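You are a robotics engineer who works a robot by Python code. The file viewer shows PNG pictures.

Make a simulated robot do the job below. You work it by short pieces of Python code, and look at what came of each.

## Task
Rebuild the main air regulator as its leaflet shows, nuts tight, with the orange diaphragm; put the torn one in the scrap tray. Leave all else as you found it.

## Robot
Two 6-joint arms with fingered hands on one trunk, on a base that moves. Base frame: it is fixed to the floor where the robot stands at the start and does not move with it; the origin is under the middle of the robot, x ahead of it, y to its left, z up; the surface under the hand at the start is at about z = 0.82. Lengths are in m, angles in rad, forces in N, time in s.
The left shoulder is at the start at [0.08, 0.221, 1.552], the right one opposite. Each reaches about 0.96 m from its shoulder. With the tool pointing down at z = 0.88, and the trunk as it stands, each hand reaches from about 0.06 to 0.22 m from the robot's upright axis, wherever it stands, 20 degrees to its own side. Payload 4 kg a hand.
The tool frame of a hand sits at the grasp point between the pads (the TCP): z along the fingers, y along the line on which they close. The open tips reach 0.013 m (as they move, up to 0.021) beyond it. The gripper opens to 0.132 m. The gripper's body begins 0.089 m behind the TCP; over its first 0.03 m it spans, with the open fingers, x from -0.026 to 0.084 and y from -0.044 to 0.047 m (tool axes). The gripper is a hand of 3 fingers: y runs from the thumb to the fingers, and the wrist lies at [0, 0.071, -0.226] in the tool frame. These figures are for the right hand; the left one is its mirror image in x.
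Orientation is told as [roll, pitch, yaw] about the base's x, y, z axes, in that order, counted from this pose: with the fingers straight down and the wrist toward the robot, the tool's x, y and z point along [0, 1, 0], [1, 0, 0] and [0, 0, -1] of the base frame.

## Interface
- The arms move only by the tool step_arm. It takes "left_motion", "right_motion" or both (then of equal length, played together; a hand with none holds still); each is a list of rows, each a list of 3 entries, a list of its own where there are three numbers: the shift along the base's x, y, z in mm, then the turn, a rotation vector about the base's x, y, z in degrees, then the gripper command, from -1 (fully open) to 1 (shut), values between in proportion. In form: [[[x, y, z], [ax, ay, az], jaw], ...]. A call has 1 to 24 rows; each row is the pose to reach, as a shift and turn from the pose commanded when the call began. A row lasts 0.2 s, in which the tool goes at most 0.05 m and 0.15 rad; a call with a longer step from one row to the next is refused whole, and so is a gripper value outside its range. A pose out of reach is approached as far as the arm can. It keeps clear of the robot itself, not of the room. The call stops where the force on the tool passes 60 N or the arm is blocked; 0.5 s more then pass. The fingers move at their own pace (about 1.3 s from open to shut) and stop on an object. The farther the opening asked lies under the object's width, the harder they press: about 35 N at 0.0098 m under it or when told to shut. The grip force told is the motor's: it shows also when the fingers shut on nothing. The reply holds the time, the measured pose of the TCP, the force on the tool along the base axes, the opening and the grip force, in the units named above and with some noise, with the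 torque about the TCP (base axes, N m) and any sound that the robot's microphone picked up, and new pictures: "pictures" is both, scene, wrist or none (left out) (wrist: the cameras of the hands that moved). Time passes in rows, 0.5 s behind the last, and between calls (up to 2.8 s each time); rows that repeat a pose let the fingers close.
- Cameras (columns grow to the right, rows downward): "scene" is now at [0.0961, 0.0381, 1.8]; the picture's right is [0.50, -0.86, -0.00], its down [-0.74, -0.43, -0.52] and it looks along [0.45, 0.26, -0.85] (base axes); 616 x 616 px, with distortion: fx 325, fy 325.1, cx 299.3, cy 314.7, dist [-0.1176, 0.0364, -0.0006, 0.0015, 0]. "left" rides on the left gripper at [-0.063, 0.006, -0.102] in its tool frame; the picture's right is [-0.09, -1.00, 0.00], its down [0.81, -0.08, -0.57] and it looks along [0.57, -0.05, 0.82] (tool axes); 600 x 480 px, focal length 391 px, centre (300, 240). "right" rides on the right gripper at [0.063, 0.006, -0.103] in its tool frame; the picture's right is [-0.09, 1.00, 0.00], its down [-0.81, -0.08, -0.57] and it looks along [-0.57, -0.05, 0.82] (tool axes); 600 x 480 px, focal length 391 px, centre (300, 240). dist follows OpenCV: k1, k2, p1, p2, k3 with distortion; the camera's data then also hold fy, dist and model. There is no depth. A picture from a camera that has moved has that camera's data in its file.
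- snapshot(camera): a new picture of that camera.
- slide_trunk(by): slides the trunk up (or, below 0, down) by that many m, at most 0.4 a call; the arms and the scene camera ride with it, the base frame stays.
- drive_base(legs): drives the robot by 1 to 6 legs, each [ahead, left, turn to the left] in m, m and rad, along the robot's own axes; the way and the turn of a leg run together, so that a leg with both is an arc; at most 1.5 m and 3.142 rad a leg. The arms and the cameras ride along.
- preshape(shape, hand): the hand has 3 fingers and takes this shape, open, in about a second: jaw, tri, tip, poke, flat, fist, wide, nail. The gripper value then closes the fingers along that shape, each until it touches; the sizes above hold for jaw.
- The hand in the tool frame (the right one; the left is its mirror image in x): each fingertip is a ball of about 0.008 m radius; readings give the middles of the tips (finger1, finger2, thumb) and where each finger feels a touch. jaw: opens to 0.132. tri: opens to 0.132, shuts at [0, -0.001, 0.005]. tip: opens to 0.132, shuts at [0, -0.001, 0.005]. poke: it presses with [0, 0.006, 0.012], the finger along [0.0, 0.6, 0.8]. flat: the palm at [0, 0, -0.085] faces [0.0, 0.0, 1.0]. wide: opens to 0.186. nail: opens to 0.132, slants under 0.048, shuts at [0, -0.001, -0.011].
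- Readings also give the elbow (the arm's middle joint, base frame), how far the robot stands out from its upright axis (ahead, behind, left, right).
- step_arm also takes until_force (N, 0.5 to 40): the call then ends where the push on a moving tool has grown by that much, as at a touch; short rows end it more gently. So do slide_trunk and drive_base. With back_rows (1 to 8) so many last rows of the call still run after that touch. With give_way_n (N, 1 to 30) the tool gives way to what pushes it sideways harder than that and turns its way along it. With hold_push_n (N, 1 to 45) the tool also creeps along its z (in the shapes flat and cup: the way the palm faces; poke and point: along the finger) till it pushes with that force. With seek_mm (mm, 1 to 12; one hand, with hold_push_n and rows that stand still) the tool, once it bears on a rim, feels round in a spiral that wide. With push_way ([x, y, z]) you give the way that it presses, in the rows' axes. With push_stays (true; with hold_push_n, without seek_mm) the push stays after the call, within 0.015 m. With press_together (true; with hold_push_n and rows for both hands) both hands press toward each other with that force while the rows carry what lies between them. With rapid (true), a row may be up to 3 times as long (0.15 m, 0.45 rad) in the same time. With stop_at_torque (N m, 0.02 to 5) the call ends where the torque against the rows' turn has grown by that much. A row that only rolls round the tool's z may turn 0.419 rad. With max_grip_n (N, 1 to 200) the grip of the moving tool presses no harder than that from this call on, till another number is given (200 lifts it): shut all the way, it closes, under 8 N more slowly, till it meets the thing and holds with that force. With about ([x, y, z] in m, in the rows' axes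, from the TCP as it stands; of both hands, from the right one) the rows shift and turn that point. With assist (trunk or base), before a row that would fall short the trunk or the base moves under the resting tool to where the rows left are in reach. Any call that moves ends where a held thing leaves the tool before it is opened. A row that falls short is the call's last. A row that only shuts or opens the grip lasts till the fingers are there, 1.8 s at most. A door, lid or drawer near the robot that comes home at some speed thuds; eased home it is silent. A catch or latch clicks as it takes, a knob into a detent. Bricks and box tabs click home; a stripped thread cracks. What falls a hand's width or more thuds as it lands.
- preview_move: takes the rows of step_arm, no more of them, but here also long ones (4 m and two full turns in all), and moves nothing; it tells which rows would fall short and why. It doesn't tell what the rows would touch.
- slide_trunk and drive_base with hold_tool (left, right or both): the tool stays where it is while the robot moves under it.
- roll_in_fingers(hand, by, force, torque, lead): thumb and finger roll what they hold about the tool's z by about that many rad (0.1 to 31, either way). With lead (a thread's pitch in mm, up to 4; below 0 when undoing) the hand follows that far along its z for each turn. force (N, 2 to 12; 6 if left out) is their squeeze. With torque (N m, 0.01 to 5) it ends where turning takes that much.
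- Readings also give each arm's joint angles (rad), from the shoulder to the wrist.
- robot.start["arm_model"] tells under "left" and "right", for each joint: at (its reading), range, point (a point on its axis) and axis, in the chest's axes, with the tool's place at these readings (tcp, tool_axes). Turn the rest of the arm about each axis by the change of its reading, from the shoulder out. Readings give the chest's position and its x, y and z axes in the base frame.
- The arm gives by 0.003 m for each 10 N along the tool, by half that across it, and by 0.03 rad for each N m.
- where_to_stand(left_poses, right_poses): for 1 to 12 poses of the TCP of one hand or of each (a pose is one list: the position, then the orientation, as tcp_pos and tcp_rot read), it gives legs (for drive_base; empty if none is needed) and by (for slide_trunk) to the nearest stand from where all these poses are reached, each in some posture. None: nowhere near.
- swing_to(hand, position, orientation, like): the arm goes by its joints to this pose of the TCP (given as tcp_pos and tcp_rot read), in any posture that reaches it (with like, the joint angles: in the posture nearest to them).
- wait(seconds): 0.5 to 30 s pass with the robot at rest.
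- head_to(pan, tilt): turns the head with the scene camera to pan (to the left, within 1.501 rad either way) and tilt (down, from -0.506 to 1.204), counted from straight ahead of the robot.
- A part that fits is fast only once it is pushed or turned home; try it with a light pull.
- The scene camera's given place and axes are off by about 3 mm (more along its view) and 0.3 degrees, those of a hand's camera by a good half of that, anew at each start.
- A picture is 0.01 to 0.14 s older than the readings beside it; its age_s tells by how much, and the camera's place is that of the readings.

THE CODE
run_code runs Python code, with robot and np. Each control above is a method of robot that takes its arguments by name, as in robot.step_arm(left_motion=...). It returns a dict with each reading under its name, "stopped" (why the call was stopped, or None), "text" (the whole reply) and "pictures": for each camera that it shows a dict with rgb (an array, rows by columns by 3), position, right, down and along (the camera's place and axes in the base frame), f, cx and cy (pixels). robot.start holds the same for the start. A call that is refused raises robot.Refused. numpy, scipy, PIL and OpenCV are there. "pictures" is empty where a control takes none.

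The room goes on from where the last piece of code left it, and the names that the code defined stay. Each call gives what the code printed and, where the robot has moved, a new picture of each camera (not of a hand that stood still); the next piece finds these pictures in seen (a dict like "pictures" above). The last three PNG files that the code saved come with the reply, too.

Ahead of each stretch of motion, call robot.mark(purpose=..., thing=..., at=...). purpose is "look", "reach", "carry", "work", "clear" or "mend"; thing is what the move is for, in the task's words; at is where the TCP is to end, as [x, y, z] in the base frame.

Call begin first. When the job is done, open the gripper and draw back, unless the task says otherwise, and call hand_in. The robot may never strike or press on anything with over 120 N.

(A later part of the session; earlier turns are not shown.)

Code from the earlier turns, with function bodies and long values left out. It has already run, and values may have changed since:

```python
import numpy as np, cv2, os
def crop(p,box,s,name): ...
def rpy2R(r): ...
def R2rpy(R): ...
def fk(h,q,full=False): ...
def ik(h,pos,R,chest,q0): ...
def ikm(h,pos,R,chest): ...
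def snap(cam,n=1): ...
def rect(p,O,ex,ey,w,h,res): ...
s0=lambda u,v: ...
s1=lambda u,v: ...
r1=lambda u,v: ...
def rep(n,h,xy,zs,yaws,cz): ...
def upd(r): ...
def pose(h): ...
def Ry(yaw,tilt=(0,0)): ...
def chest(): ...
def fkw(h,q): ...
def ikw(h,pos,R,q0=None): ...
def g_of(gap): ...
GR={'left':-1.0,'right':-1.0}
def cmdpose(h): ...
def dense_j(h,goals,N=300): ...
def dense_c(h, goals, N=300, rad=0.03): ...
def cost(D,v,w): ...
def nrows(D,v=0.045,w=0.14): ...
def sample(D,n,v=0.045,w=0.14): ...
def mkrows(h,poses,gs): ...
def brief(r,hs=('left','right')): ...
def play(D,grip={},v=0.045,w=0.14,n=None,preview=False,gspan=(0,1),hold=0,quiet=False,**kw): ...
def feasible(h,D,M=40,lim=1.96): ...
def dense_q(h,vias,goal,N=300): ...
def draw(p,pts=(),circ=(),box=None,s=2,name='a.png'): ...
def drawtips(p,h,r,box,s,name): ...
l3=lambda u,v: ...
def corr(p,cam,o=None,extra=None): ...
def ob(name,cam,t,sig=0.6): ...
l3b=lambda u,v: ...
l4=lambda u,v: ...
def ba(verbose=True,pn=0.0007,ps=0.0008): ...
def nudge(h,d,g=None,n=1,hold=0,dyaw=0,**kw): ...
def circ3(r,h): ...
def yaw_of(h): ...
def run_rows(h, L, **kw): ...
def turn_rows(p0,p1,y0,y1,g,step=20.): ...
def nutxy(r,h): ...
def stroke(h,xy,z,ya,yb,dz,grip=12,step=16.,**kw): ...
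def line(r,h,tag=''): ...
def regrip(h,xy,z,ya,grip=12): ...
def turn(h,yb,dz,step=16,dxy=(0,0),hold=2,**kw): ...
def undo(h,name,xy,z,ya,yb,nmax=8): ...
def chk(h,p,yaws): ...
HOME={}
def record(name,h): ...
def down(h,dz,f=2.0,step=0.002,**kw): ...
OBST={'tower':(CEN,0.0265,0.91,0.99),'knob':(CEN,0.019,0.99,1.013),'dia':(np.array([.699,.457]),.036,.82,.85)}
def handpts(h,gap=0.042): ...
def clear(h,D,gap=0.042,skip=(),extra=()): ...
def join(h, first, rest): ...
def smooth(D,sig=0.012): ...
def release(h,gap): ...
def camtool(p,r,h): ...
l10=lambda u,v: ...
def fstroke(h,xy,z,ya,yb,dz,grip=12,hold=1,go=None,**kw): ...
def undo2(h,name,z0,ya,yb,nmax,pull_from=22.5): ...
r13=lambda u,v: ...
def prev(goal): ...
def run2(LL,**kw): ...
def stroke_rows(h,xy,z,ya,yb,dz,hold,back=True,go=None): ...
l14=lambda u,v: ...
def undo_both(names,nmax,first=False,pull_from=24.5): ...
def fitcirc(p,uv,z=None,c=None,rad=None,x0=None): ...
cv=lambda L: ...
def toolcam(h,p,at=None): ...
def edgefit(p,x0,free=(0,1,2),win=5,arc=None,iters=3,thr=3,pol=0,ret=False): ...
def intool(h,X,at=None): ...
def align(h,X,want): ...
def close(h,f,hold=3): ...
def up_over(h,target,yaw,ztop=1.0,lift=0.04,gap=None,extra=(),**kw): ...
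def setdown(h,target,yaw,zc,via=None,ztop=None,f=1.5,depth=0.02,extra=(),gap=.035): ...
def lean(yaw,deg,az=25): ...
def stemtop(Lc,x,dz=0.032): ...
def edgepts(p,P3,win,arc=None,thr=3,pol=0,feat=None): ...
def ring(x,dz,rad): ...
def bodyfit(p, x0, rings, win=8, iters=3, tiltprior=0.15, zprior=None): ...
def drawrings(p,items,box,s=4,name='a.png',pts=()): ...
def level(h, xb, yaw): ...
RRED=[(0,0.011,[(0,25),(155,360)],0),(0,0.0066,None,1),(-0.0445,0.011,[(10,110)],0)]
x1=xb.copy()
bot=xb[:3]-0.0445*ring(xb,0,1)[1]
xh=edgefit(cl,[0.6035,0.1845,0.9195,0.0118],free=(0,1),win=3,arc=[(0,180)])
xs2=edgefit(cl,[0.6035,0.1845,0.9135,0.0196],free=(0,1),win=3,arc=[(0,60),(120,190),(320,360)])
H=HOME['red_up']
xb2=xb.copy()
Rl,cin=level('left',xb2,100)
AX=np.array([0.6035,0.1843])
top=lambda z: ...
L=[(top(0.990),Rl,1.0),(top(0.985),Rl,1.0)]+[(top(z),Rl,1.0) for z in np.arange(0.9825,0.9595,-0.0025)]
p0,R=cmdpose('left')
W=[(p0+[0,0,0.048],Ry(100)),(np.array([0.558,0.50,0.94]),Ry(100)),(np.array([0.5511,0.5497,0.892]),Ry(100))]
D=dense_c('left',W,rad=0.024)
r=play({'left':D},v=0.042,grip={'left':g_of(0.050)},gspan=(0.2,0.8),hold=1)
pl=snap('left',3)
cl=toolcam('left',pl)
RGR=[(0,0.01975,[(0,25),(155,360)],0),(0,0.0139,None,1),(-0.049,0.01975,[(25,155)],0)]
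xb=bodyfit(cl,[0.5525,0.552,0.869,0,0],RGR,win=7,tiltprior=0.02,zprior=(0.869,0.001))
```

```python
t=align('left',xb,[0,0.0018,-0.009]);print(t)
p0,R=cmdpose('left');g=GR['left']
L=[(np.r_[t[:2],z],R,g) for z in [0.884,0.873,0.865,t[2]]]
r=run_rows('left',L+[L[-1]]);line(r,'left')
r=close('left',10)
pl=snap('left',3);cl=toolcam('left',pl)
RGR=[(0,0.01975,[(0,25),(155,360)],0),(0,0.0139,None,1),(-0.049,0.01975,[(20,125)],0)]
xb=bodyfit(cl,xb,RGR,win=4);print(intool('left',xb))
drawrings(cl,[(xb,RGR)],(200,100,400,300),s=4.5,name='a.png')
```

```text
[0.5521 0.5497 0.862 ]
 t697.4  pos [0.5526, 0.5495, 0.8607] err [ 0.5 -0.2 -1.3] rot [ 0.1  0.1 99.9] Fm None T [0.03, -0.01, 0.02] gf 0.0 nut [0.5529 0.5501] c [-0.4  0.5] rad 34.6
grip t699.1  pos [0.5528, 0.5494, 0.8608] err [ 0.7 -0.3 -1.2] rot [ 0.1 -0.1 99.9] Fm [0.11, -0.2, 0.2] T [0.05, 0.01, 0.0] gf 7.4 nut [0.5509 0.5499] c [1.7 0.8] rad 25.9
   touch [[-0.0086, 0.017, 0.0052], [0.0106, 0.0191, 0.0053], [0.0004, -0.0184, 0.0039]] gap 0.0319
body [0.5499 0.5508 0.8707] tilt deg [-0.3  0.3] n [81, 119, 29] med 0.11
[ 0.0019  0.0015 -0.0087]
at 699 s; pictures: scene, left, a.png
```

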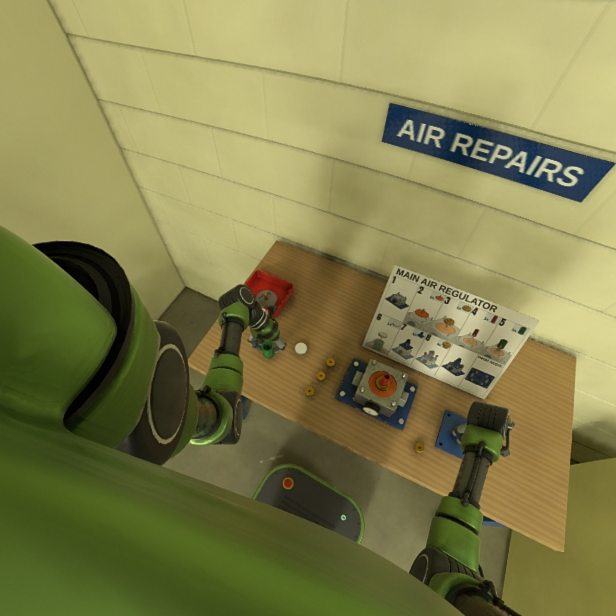

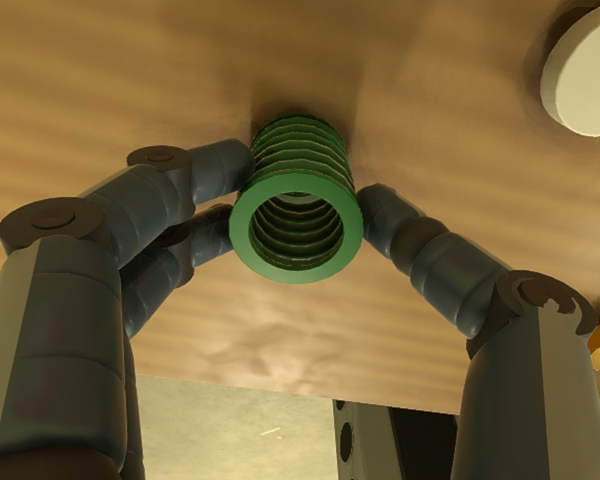

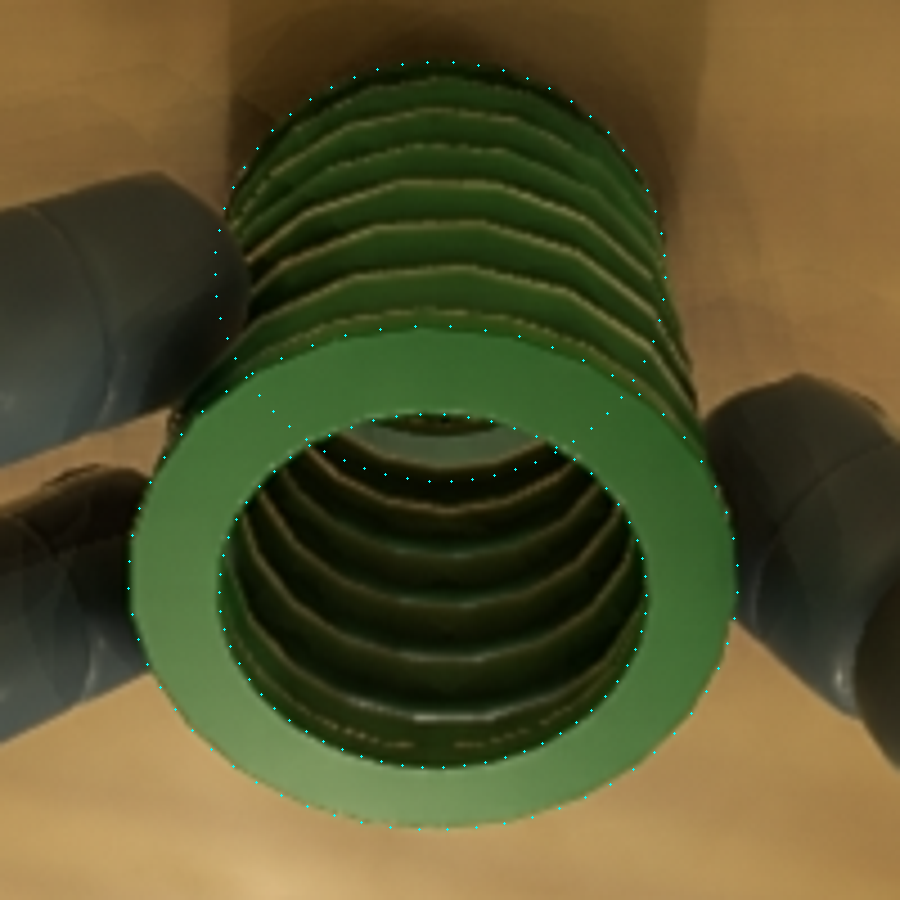

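```python
robot.mark(purpose='carry',thing='green outer spring',at=[0.6045,0.1825,0.955])
OBST.pop('green',None)
p0,R=cmdpose('left');cin=intool('left',xb);Rl=Ry(100)
AX=np.array([0.6028,0.1838])
tgt=np.r_[AX,1.025]-Rl@cin;print(tgt)
W=[(p0+[0,0,0.04],R),(np.array([0.58,0.34,1.01]),Rl),(np.array([0.598,0.22,1.025]),Rl),(tgt,Rl)]
ex=np.array([[0.002+0.016*np.cos(a),0.0015+0.016*np.sin(a),0.0365,0.004] for a in np.linspace(0,6.28,12,endpoint=False)])
D=dense_c('left',W,rad=0.035);clear('left',D,gap=0.033,extra=ex)
r=play({'left':D},v=0.04,hold=1)
pl=snap('left',3);cl=toolcam('left',pl)
xb=bodyfit(cl,np.r_[cmdpose('left')[0]+Rl@cin,0,0],RGR,win=4);print(intool('left',xb),'bottom',xb[:3]-0.049*ring(xb,0,1)[1])
xr=edgefit(cl,[0.6028,0.1843,0.9045,0.0406],free=(0,1),win=6,pol=1)
drawrings(cl,[(xb,RGR),(xr[:3],[(0,0.0406),(0.0095,0.0196),(0.059,0.011)])],(180,20,420,300),s=3.5,name='a.png')
```

```text
[0.605  0.1827 1.0163]
clearance {'table': (0.002, 0.0), 'stack': (0.012, 0.99)}
t 702.9 stopped None chest z 1.5511 left_touch: [[-0.0094, 0.0175, 0.0053], [0.0107, 0.0193, 0.0053], [0.0014, -0.0173, 0.004]] right_touch: [[0.0088, 0.0269, 0.0046], [-0.0091, 0.0267, 0.005], [0.0003, -0.0246, 0.0035]] left joints allow a turn about the tool's z of: [0.873, -0.698]
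  left pos [0.6086, 0.1824, 1.0155] rot [  0.1   0.1 100.2] F [-0.6, -0.4, -0.9] T [-0.03, 0.0, -0.02] gap 0.0324 gf 10.3 
    tips [[-0.0117, 0.023, 0.0053], [0.0123, 0.0245, 0.0051], [0.0, -0.0239, 0.0034]] q [-0.375, 0.147, 0.0, 1.696, 0.586, -1.45, 2.168]
body [0.6022 0.184  1.0246] tilt deg [-0.9  1.4] n [71, 114, 29] med 0.11
[ 0.0025  0.0018 -0.0083] bottom [0.603  0.1828 0.9756]
fit [0.5997 0.1838 0.9045 0.0406] n 65 med res mm 0.22
at 703 s; pictures: scene, left, a.png
```

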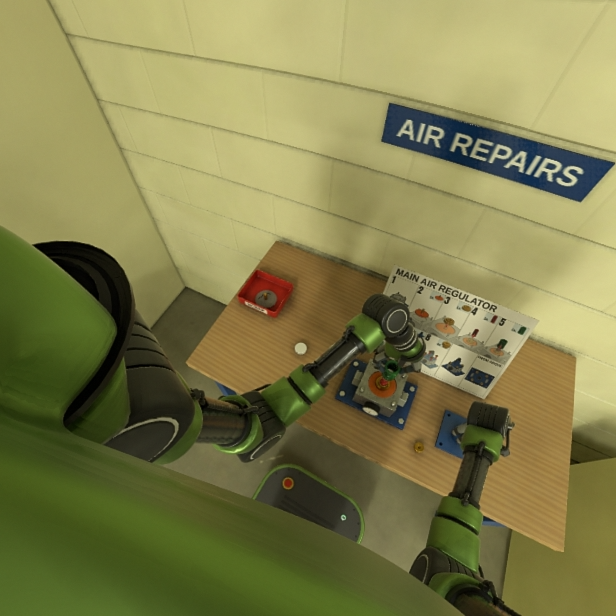

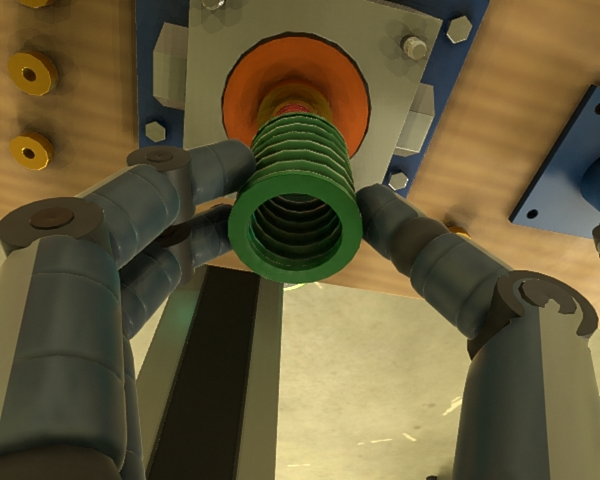

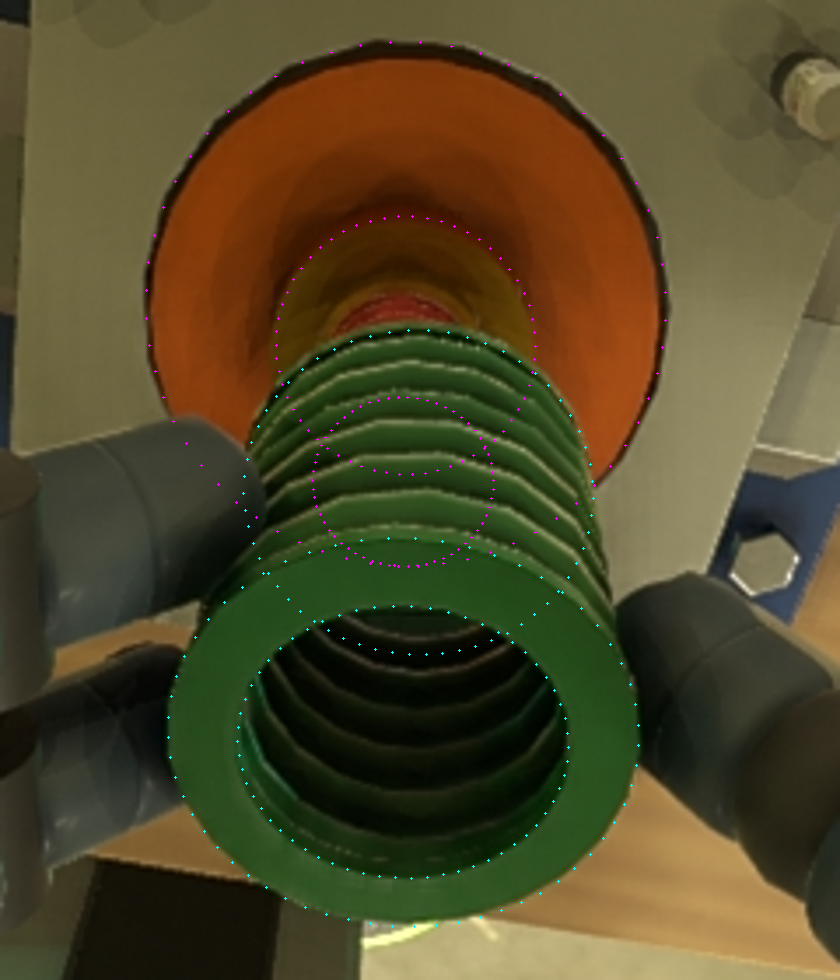

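```python
x1=xb.copy();x1[3]-=0.012
xb=bodyfit(cl,x1,RGR,win=1.5);print('bottom',xb[:3]-0.049*ring(xb,0,1)[1])
Rl,cin=level('left',xb,100);print(np.degrees(R2rpy(Rl)),cin)
AX=np.array([0.5993,0.1842])
top=lambda z:np.r_[AX,z]-Rl@cin
L=[(top(1.021),Rl,1.0),(top(1.0185),Rl,1.0)]+[(top(z),Rl,1.0) for z in np.arange(1.015,0.9745,-0.005)]
r=run_rows('left',L,until_force=2.0);brief(r,['left'])
pl=snap('left',3);cl=toolcam('left',pl)
xb=bodyfit(cl,np.r_[cmdpose('left')[0]+Rl@cin,0,0],RGR,win=2);print(intool('left',xb),'bottom',xb[:3]-0.049*ring(xb,0,1)[1])
xr=edgefit(cl,[0.6,0.1843,0.9045,0.0406],free=(0,1),win=6,pol=1)
drawrings(cl,[(xb,RGR),(xr[:3],[(0,0.0406),(0.0095,0.0196),(0.059,0.011)])],(180,20,420,300),s=3.5,name='a.png')
```

```text
body [0.6023 0.184  1.0247] tilt deg [-1.   0.9] n [77, 116, 31] med 0.1
bottom [0.6032 0.1832 0.9758]
[ 0.8338 -1.0884 99.9921] [ 0.0024  0.0018 -0.0084]
t 705.6 stopped None chest z 1.5511 left_touch: [[-0.0092, 0.0178, 0.006], [0.0116, 0.0191, 0.0049], [0.0015, -0.0184, 0.0037]] right_touch: [[0.0093, 0.0267, 0.0055], [-0.0095, 0.0275, 0.0056], [0.0, -0.0252, 0.0034]] left joints allow a turn about the tool's z of: [1.047, -0.698]
  left pos [0.603, 0.183, 0.9666] rot [ 1.1 -1.2 99.9] F [-0.2, 0.7, -1.5] T [0.02, -0.02, 0.01] gap 0.0319 gf 10.1 
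    tips [[-0.0119, 0.0225, 0.0052], [0.0122, 0.0244, 0.0046], [0.0003, -0.0249, 0.003]] q [-0.384, 0.138, 0.0, 1.567, 0.586, -1.354, 2.11]
body [0.5993 0.1836 0.9747] tilt deg [-0.1 -0.7] n [79, 111, 27] med 0.1
[ 0.0025  0.0012 -0.0081] bottom [0.5994 0.1842 0.9257]
fit [0.6021 0.1833 0.9045 0.0406] n 60 med res mm 0.18
at 706 s; pictures: scene, left, a.png
```

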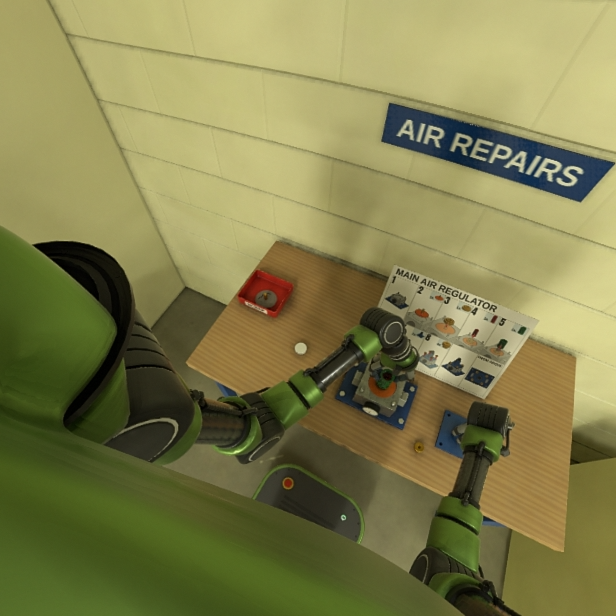

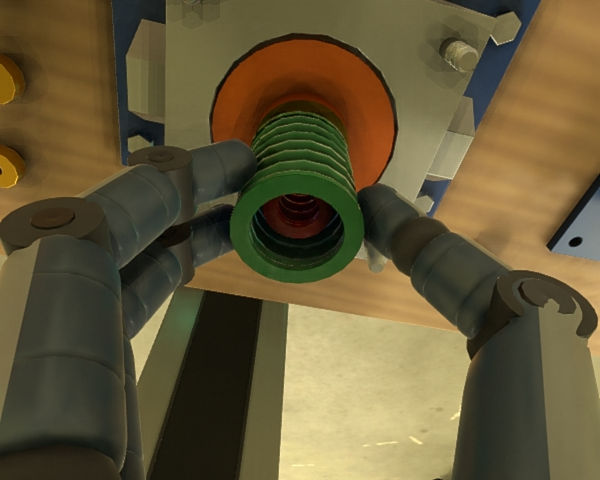

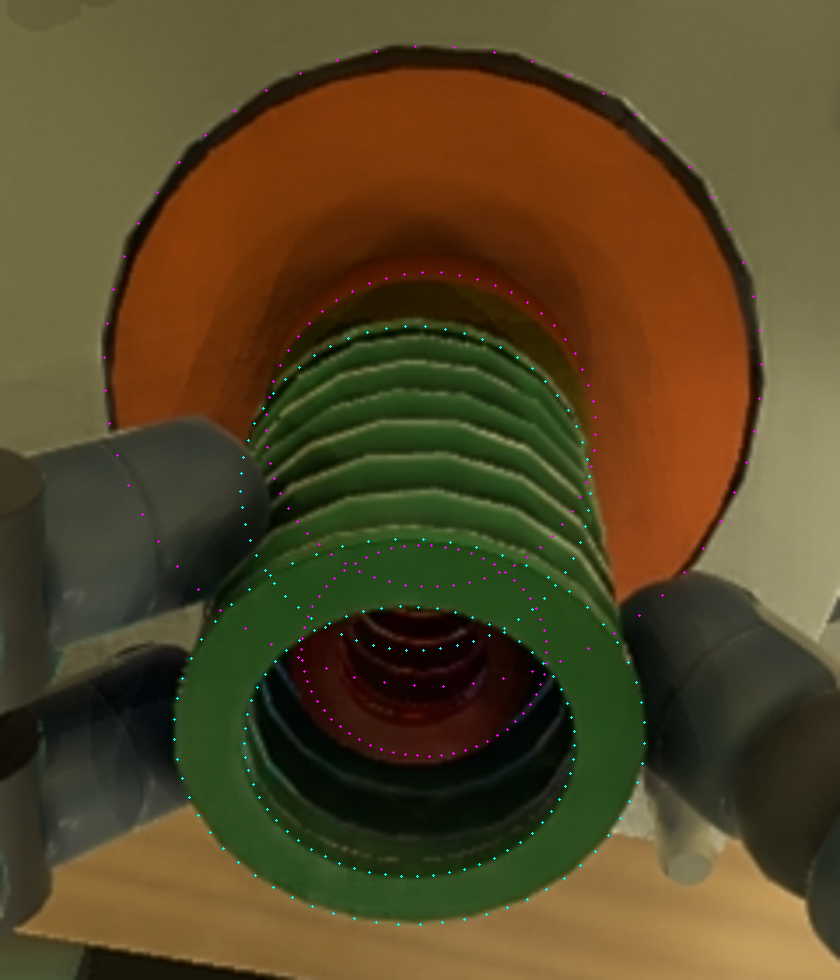

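```python
p0,R=cmdpose('left');xy=p0[:2]+[0.0011,-0.0002]
L=[(np.r_[xy,z],R,1.0) for z in np.arange(p0[2]-0.002,p0[2]-0.0165,-0.002)]
r=run_rows('left',L,until_force=2.0);brief(r,['left'])
pl=snap('left',3);cl=toolcam('left',pl)
xb=bodyfit(cl,np.r_[cmdpose('left')[0]+Rl@cin,0,0],RGR,win=2);print(intool('left',xb),'bottom',xb[:3]-0.049*ring(xb,0,1)[1])
xr=edgefit(cl,[0.602,0.1843,0.9045,0.0406],free=(0,1,2),win=6,pol=1)
crop(pl,(180,40,420,300),3.5,'a.png');crop(HOME['green_home']['pic'],(180,40,420,300),3.5,'b.png')
```

```text
t 707.7 stopped stopped in row 8 (left hand): the force on the tool changed by as much as was asked; the commanded pose now lies on the row's line, as far along as the tool got chest z 1.5511 left_touch: [[-0.0102, 0.0177, 0.0048], [0.0115, 0.019, 0.0056], [0.0011, -0.0176, 0.0033]] right_touch: [[0.0089, 0.0258, 0.0053], [-0.0088, 0.0274, 0.0049], [-0.0006, -0.0242, 0.0026]] left joints allow a turn about the tool's z of: [1.222, -0.698] stopped in row 8 (left hand): the force on the tool changed by as much as was asked; the commanded pose now lies on the row's line, as far along as the tool got
  left pos [0.6037, 0.1833, 0.9537] rot [  1.1  -1.  100.1] F [0.2, 0.3, 1.0] T [-0.01, 0.02, 0.02] gap 0.0319 gf 10.6 
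    tips [[-0.0119, 0.0225, 0.0052], [0.0122, 0.0244, 0.0046], [0.0003, -0.0249, 0.003]] q [-0.382, 0.14, 0.0, 1.532, 0.592, -1.326, 2.091]
body [0.6012 0.1841 0.962 ] tilt deg [ 0.4 -0.1] n [80, 119, 31] med 0.1
[ 0.0025  0.0014 -0.0083] bottom [0.6009 0.1842 0.913 ]
fit [0.6022 0.1832 0.9041 0.0406] n 59 med res mm 0.17
at 708 s; pictures: scene, left, a.png, b.png
```

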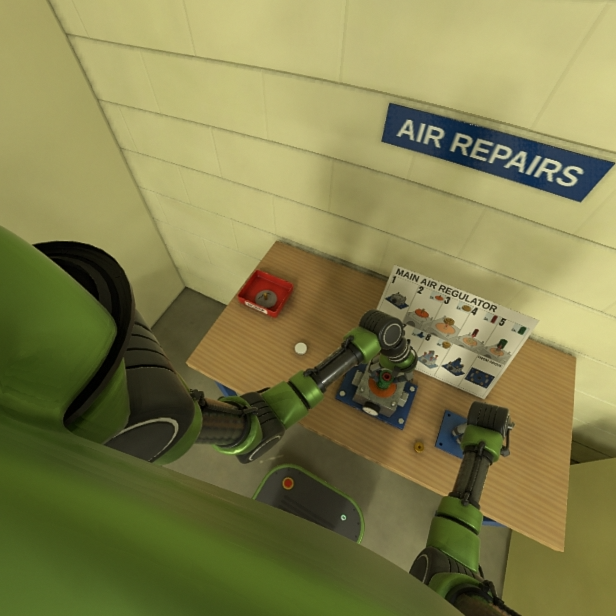

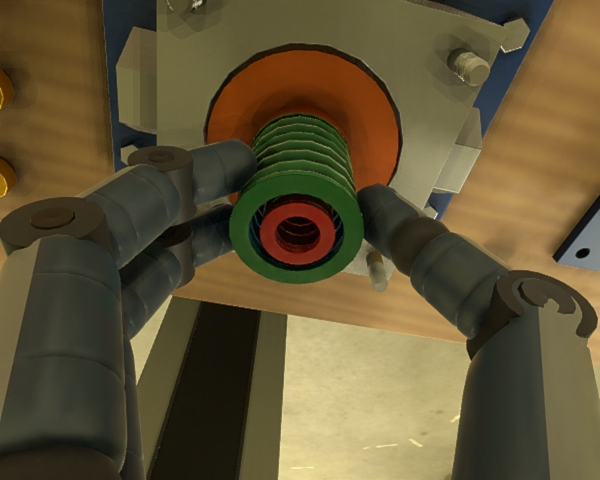

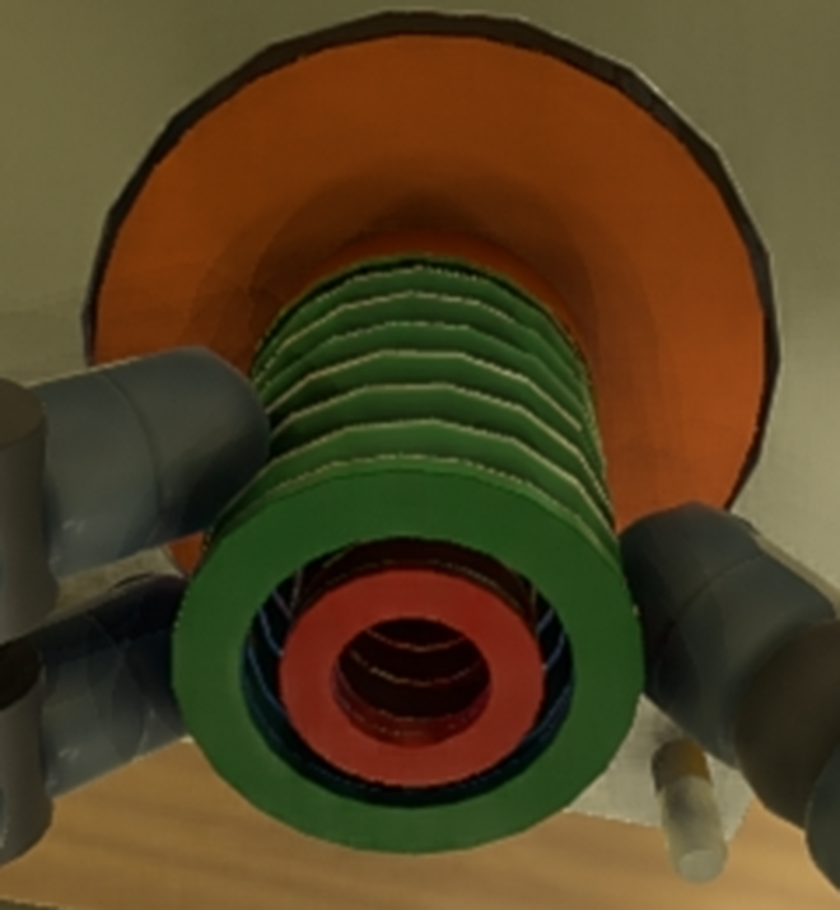

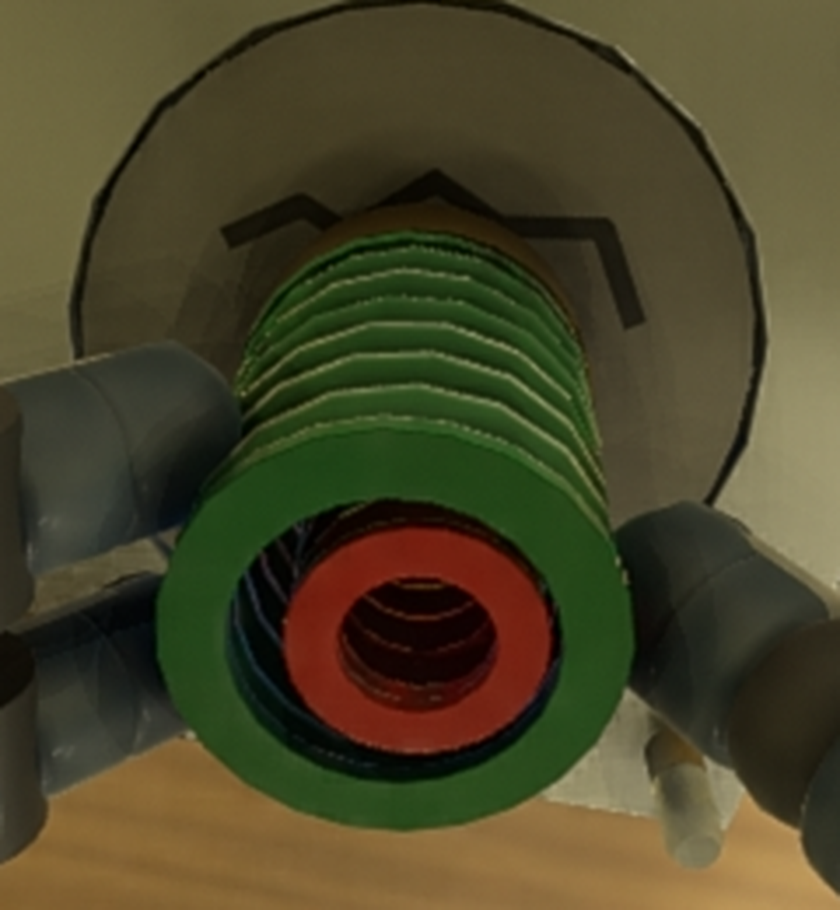

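```python
record('green_back','left')
p0,R=cmdpose('left')
robot.mark(purpose='clear',thing='green outer spring',at=[float(p0[0]),float(p0[1]),0.995])
release('left',0.046)
robot.mark(purpose='reach',thing='spring cap',at=[0.614,0.4617,0.8407])
OBST['stack']=(np.array([0.602,0.1836]),0.02,0.905,0.965)
p0,R=cmdpose('left')
W=[(p0+[0,0,0.052],Ry(100)),(np.array([0.606,0.30,0.985]),Ry(100)),(np.array([0.613,0.44,0.905]),Ry(100)),(np.array([0.614,0.4617,0.866]),Ry(100))]
D=dense_c('left',W,rad=0.024);clear('left',D,gap=0.046)
r=play({'left':D},v=0.04,grip={'left':g_of(0.049)},gspan=(0.2,0.8),hold=1)
pl=snap('left',3);cl=toolcam('left',pl)
xc=edgefit(cl,[0.6135,0.4633,0.839,0.019],free=(0,1,2),win=7,pol=-1);print(intool('left',xc))
draw(cl,circ=[(xc[:3],xc[3])],box=(200,70,400,270),s=4.5,name='a.png')
```

```text
clearance {'table': (0.034, 0.99), 'body': (0.027, 0.0), 'nBL': (0.034, 0.0), 'nBR': (0.039, 0.0), 'nFL': (0.03, 0.0), 'cap': (0.017, 0.99), 'stack': (0.003, 0.04)}
t 712.6 stopped None chest z 1.551 right_touch: [[0.0092, 0.0258, 0.0055], [-0.0086, 0.0271, 0.0053], [0.0003, -0.0245, 0.0044]] left joints allow a turn about the tool's z of: [4.538, -1.396]
  left pos [0.6156, 0.4621, 0.8654] rot [-0.4  0.  99.9] F [-0.2, -0.1, 0.4] T [0.02, -0.01, 0.0] gap 0.0483 gf 0.1 
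    tips [[-0.0118, 0.0321, 0.0046], [0.0122, 0.0322, 0.004], [-0.0012, -0.0331, 0.004]] q [0.284, 0.15, 0.0, 1.258, 0.696, -1.508, 1.375]
fit [0.612  0.4626 0.8382 0.019 ] n 90 med res mm 0.09
[0.0018 0.0013 0.0278]
at 713 s; pictures: scene, left, a.png
```

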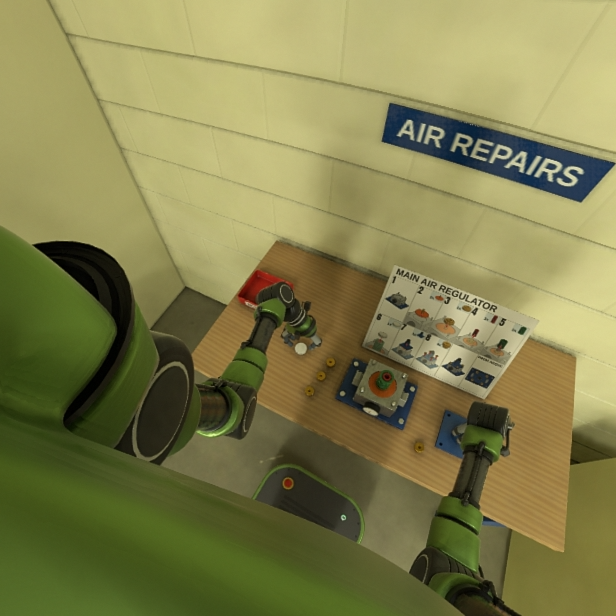

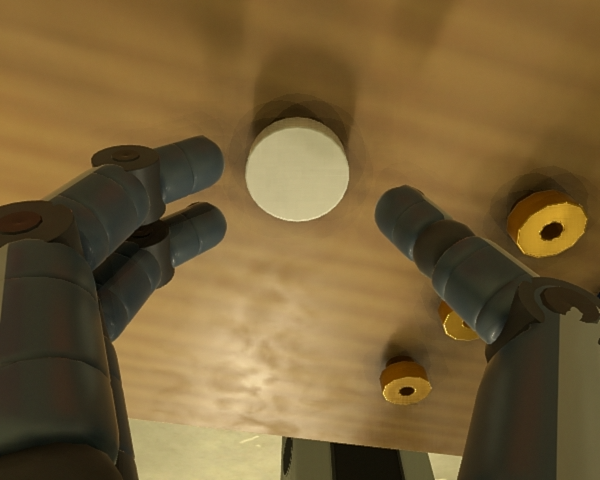

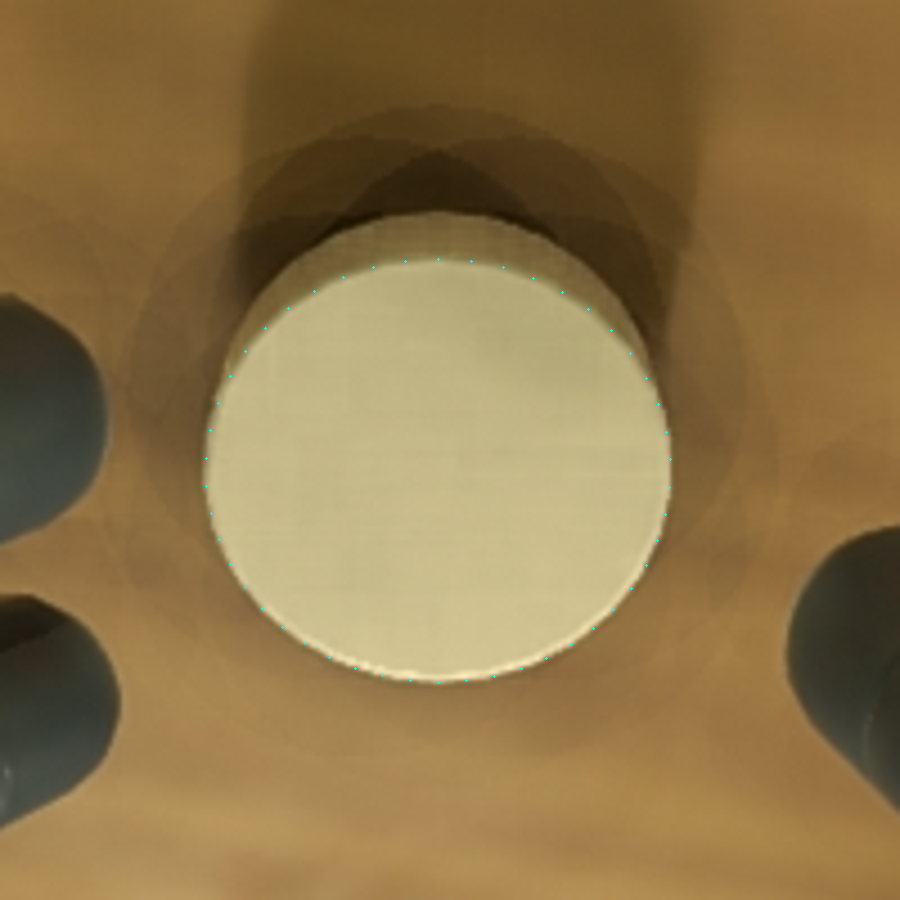

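```python
t=align('left',xc,[0.0003,0.0016,0.0003]);print(t)
p0,R=cmdpose('left');g=GR['left']
L=[(np.r_[t[:2],z],R,g) for z in [0.858,0.849,0.842,t[2]]]
r=run_rows('left',L+[L[-1]]);line(r,'left')
pl=snap('left',2);cl=toolcam('left',pl)
xc=edgefit(cl,xc,free=(0,1,2),win=4,pol=-1);print(intool('left',xc))
e=intool('left',xc)-[0.0003,0.0016,0.0003]
if np.abs(e[:2]).max()<0.0015 and abs(e[2])<0.002:
    r=close('left',7)
    pl=snap('left',3);cl=toolcam('left',pl)
    RCAP=[(0,0.019,None,-1)]
    xb=bodyfit(cl,np.r_[xc[:3],0,0],RCAP,win=4);print(intool('left',xb))
    drawrings(cl,[(xb,RCAP+[(-0.010,0.019)])],(200,100,400,300),s=4.5,name='a.png')
```

```text
[0.6126 0.4611 0.8385]
 t713.8  pos [0.6125, 0.4599, 0.8392] err [-0.1 -1.2  0.7] rot [-0.4  0.  99.9] Fm None T [-0.03, 0.01, 0.01] gf 0.1 nut [0.6121 0.4605] c [0.3 0.6] rad 33.7
fit [0.6128 0.4638 0.8371 0.019 ] n 90 med res mm 0.08
[-0.0007  0.0026  0.0015]
grip t715.4  pos [0.6126, 0.4601, 0.839] err [ 0.  -1.   0.5] rot [-0.4  0.  99.9] Fm [0.07, 0.01, 0.13] T [0.01, -0.01, 0.0] gf 6.8 nut [0.6131 0.4619] c [-0.7  1.7] rad 25.9
   touch [[-0.0092, 0.0194, 0.0047], [0.0088, 0.0192, 0.0054], [-0.0006, -0.0171, 0.0037]] gap 0.0324
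body [0.613  0.4634 0.8383] tilt deg [-1.3  0.7] n [102] med 0.07
[-0.0008  0.0022  0.0002]
at 715 s; pictures: scene, left, a.png
```

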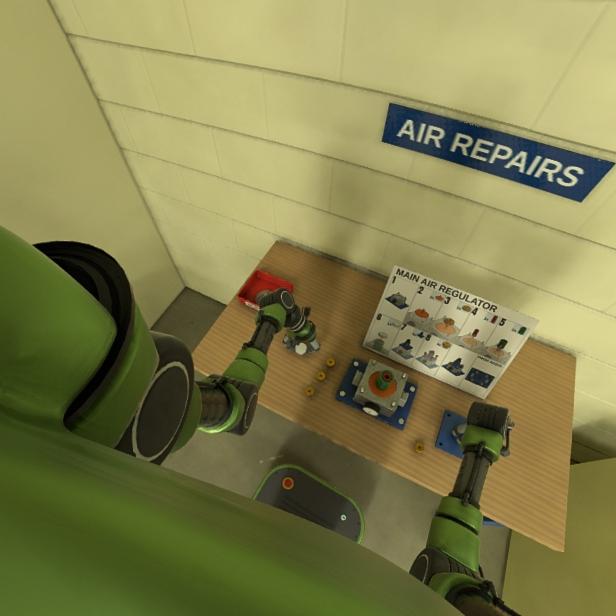

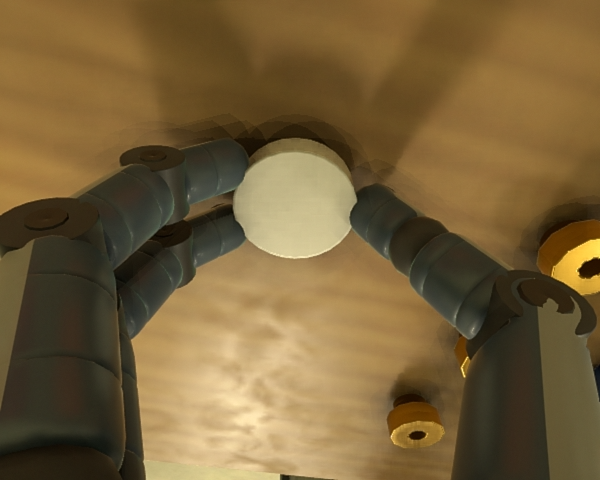

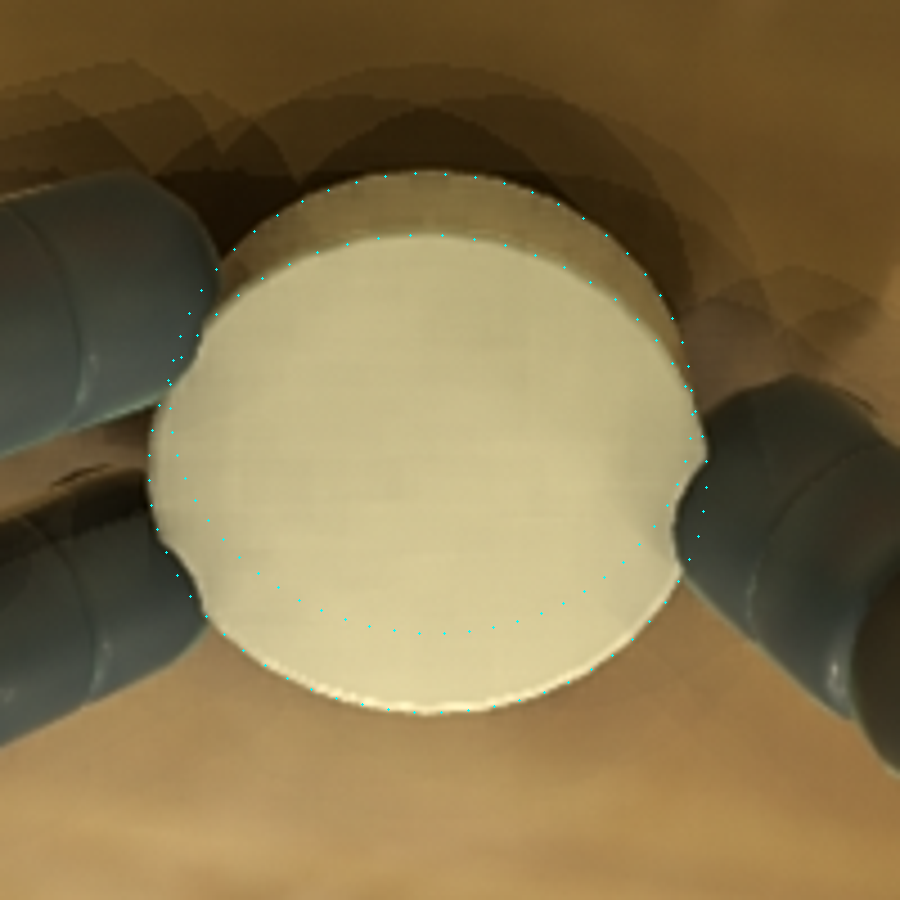

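```python
robot.mark(purpose='carry',thing='spring cap',at=[0.602,0.1817,0.9745])
OBST.pop('cap',None)
p0,R=cmdpose('left');cin=intool('left',xb);Rl=Ry(100)
AX=np.array([0.6018,0.1840])
tgt=np.r_[AX,1.0]-Rl@cin;print(tgt)
W=[(p0+[0,0,0.04],R),(np.array([0.607,0.32,0.985]),Rl),(np.array([0.603,0.22,1.008]),Rl),(tgt,Rl)]
ex=np.array([[-0.001,0.002,0.013,0.006]])
D=dense_c('left',W,rad=0.035);clear('left',D,gap=0.033,extra=ex)
r=play({'left':D},v=0.038,hold=1)
pl=snap('left',3);cl=toolcam('left',pl)
xb=bodyfit(cl,np.r_[cmdpose('left')[0]+Rl@cin,0,0],RCAP,win=3);print(intool('left',xb))
xr=edgefit(cl,[0.6028,0.1843,0.9045,0.0406],free=(0,1),win=6,pol=1)
xg=edgefit(cl,[xr[0]-0.001,xr[1]+0.0008,0.963,0.01975],free=(0,1),win=3,arc=[(20,160)])
drawrings(cl,[(xb,RCAP),(xr[:3],[(0,0.0406)]),(xg[:3],[(0,0.01975),(0,0.0139),(-0.049,0.01975)])],(180,20,420,300),s=3.5,name='a.png')
```

```text
[0.6014 0.1817 1.0002]
clearance {'table': (-0.0, 0.0), 'stack': (0.017, 0.99)}
t 719.0 stopped None chest z 1.551 left_touch: [[-0.0092, 0.0188, 0.0056], [0.0093, 0.0192, 0.0056], [0.0, -0.0175, 0.0037]] right_touch: [[0.0088, 0.0253, 0.0052], [-0.0093, 0.0274, 0.0046], [0.0007, -0.0254, 0.0031]] left joints allow a turn about the tool's z of: [1.047, -0.698]
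  left pos [0.6032, 0.1831, 1.0022] rot [-0.4  0.  99.9] F [-0.2, 0.6, 0.1] T [0.0, -0.02, 0.01] gap 0.0322 gf 7.2 
    tips [[-0.0124, 0.0248, 0.0044], [0.0119, 0.0243, 0.0045], [0.0005, -0.0242, 0.0045]] q [-0.384, 0.126, 0.0, 1.684, 0.581, -1.414, 2.15]
body [0.601  0.184  0.9986] tilt deg [-0.6  1.5] n [98] med 0.08
[-0.0001  0.0023  0.0016]
fit [0.601  0.1827 0.9045 0.0406] n 62 med res mm 0.14
fit [0.6006 0.1841 0.963  0.0198] n 33 med res mm 0.09
at 719 s; pictures: scene, left, a.png
```

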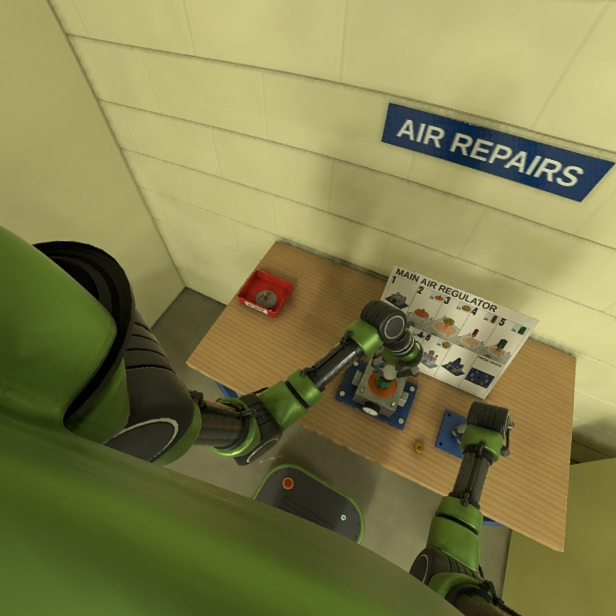

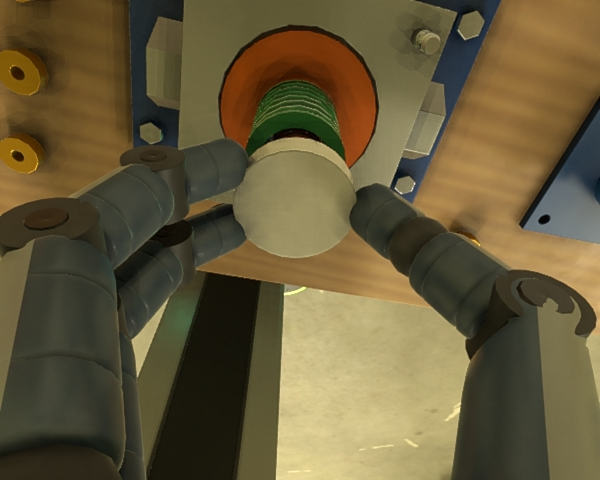

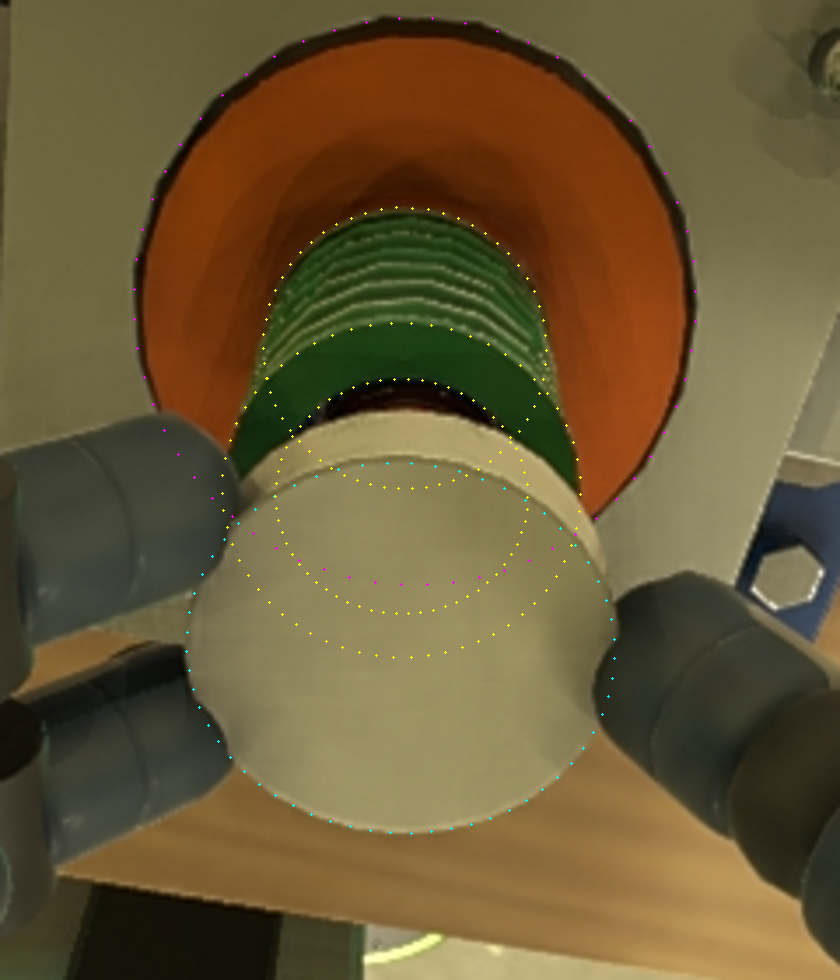

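```python
xb=bodyfit(cl,np.r_[cmdpose('left')[0]+Rl@cin,0,0],[(0,0.019,None,0)],win=1.5);print(intool('left',xb))
p0,R=cmdpose('left');pin=xb[:3]-0.012*ring(xb,0,1)[1];d=np.array([0.6005,0.1839])-pin[:2];print(d)
xy=p0[:2]+d
L=[(np.r_[xy,z],R,1.0) for z in [0.994,0.989,0.986]+list(np.arange(0.984,0.9685,-0.002))]
r=run_rows('left',L,until_force=2.0);brief(r,['left'])
pl=snap('left',3);cl=toolcam('left',pl)
xb=bodyfit(cl,np.r_[cmdpose('left')[0]+Rl@cin,0,0],[(0,0.019,None,0)],win=2);print(intool('left',xb))
xr=edgefit(cl,[0.602,0.1843,0.9045,0.0406],free=(0,1,2),win=6,pol=1);print('height over body',xb[2]-xr[2])
crop(pl,(180,20,420,280),3.5,'a.png');crop(HOME['cap_home']['pic'],(180,20,420,280),3.5,'b.png')
```

```text
body [0.602  0.1841 0.9996] tilt deg [0.2 0.9] n [99] med 0.08
[-0.001   0.0022  0.0006]
[-0.0014  0.    ]
t 721.8 stopped stopped in row 11 (left hand): the force on the tool changed by as much as was asked; the commanded pose now lies on the row's line, as far along as the tool got chest z 1.551 left_touch: [[-0.0093, 0.0173, 0.0044], [0.0087, 0.0182, 0.0054], [0.0004, -0.0181, 0.0043]] right_touch: [[0.0088, 0.0256, 0.0052], [-0.0087, 0.0267, 0.0049], [-0.0001, -0.0252, 0.0029]] left joints allow a turn about the tool's z of: [1.047, -0.698] stopped in row 11 (left hand): the force on the tool changed by as much as was asked; the commanded pose now lies on the row's line, as far along as the tool got
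  left pos [0.6009, 0.1818, 0.9742] rot [-0.4  0.  99.9] F [0.6, -0.4, 0.0] T [0.02, 0.01, 0.0] gap 0.0318 gf 6.9 
    tips [[-0.0123, 0.0242, 0.0047], [0.0119, 0.0243, 0.0045], [0.0002, -0.0249, 0.0045]] q [-0.386, 0.115, 0.0, 1.62, 0.588, -1.351, 2.112]
body [0.6017 0.1834 0.9737] tilt deg [-0.1 -0.3] n [96] med 0.07
[-0.001   0.0014  0.0005]
fit [0.603  0.183  0.904  0.0406] n 59 med res mm 0.14
height over body 0.0696478491348228
at 722 s; pictures: scene, left, a.png, b.png
```

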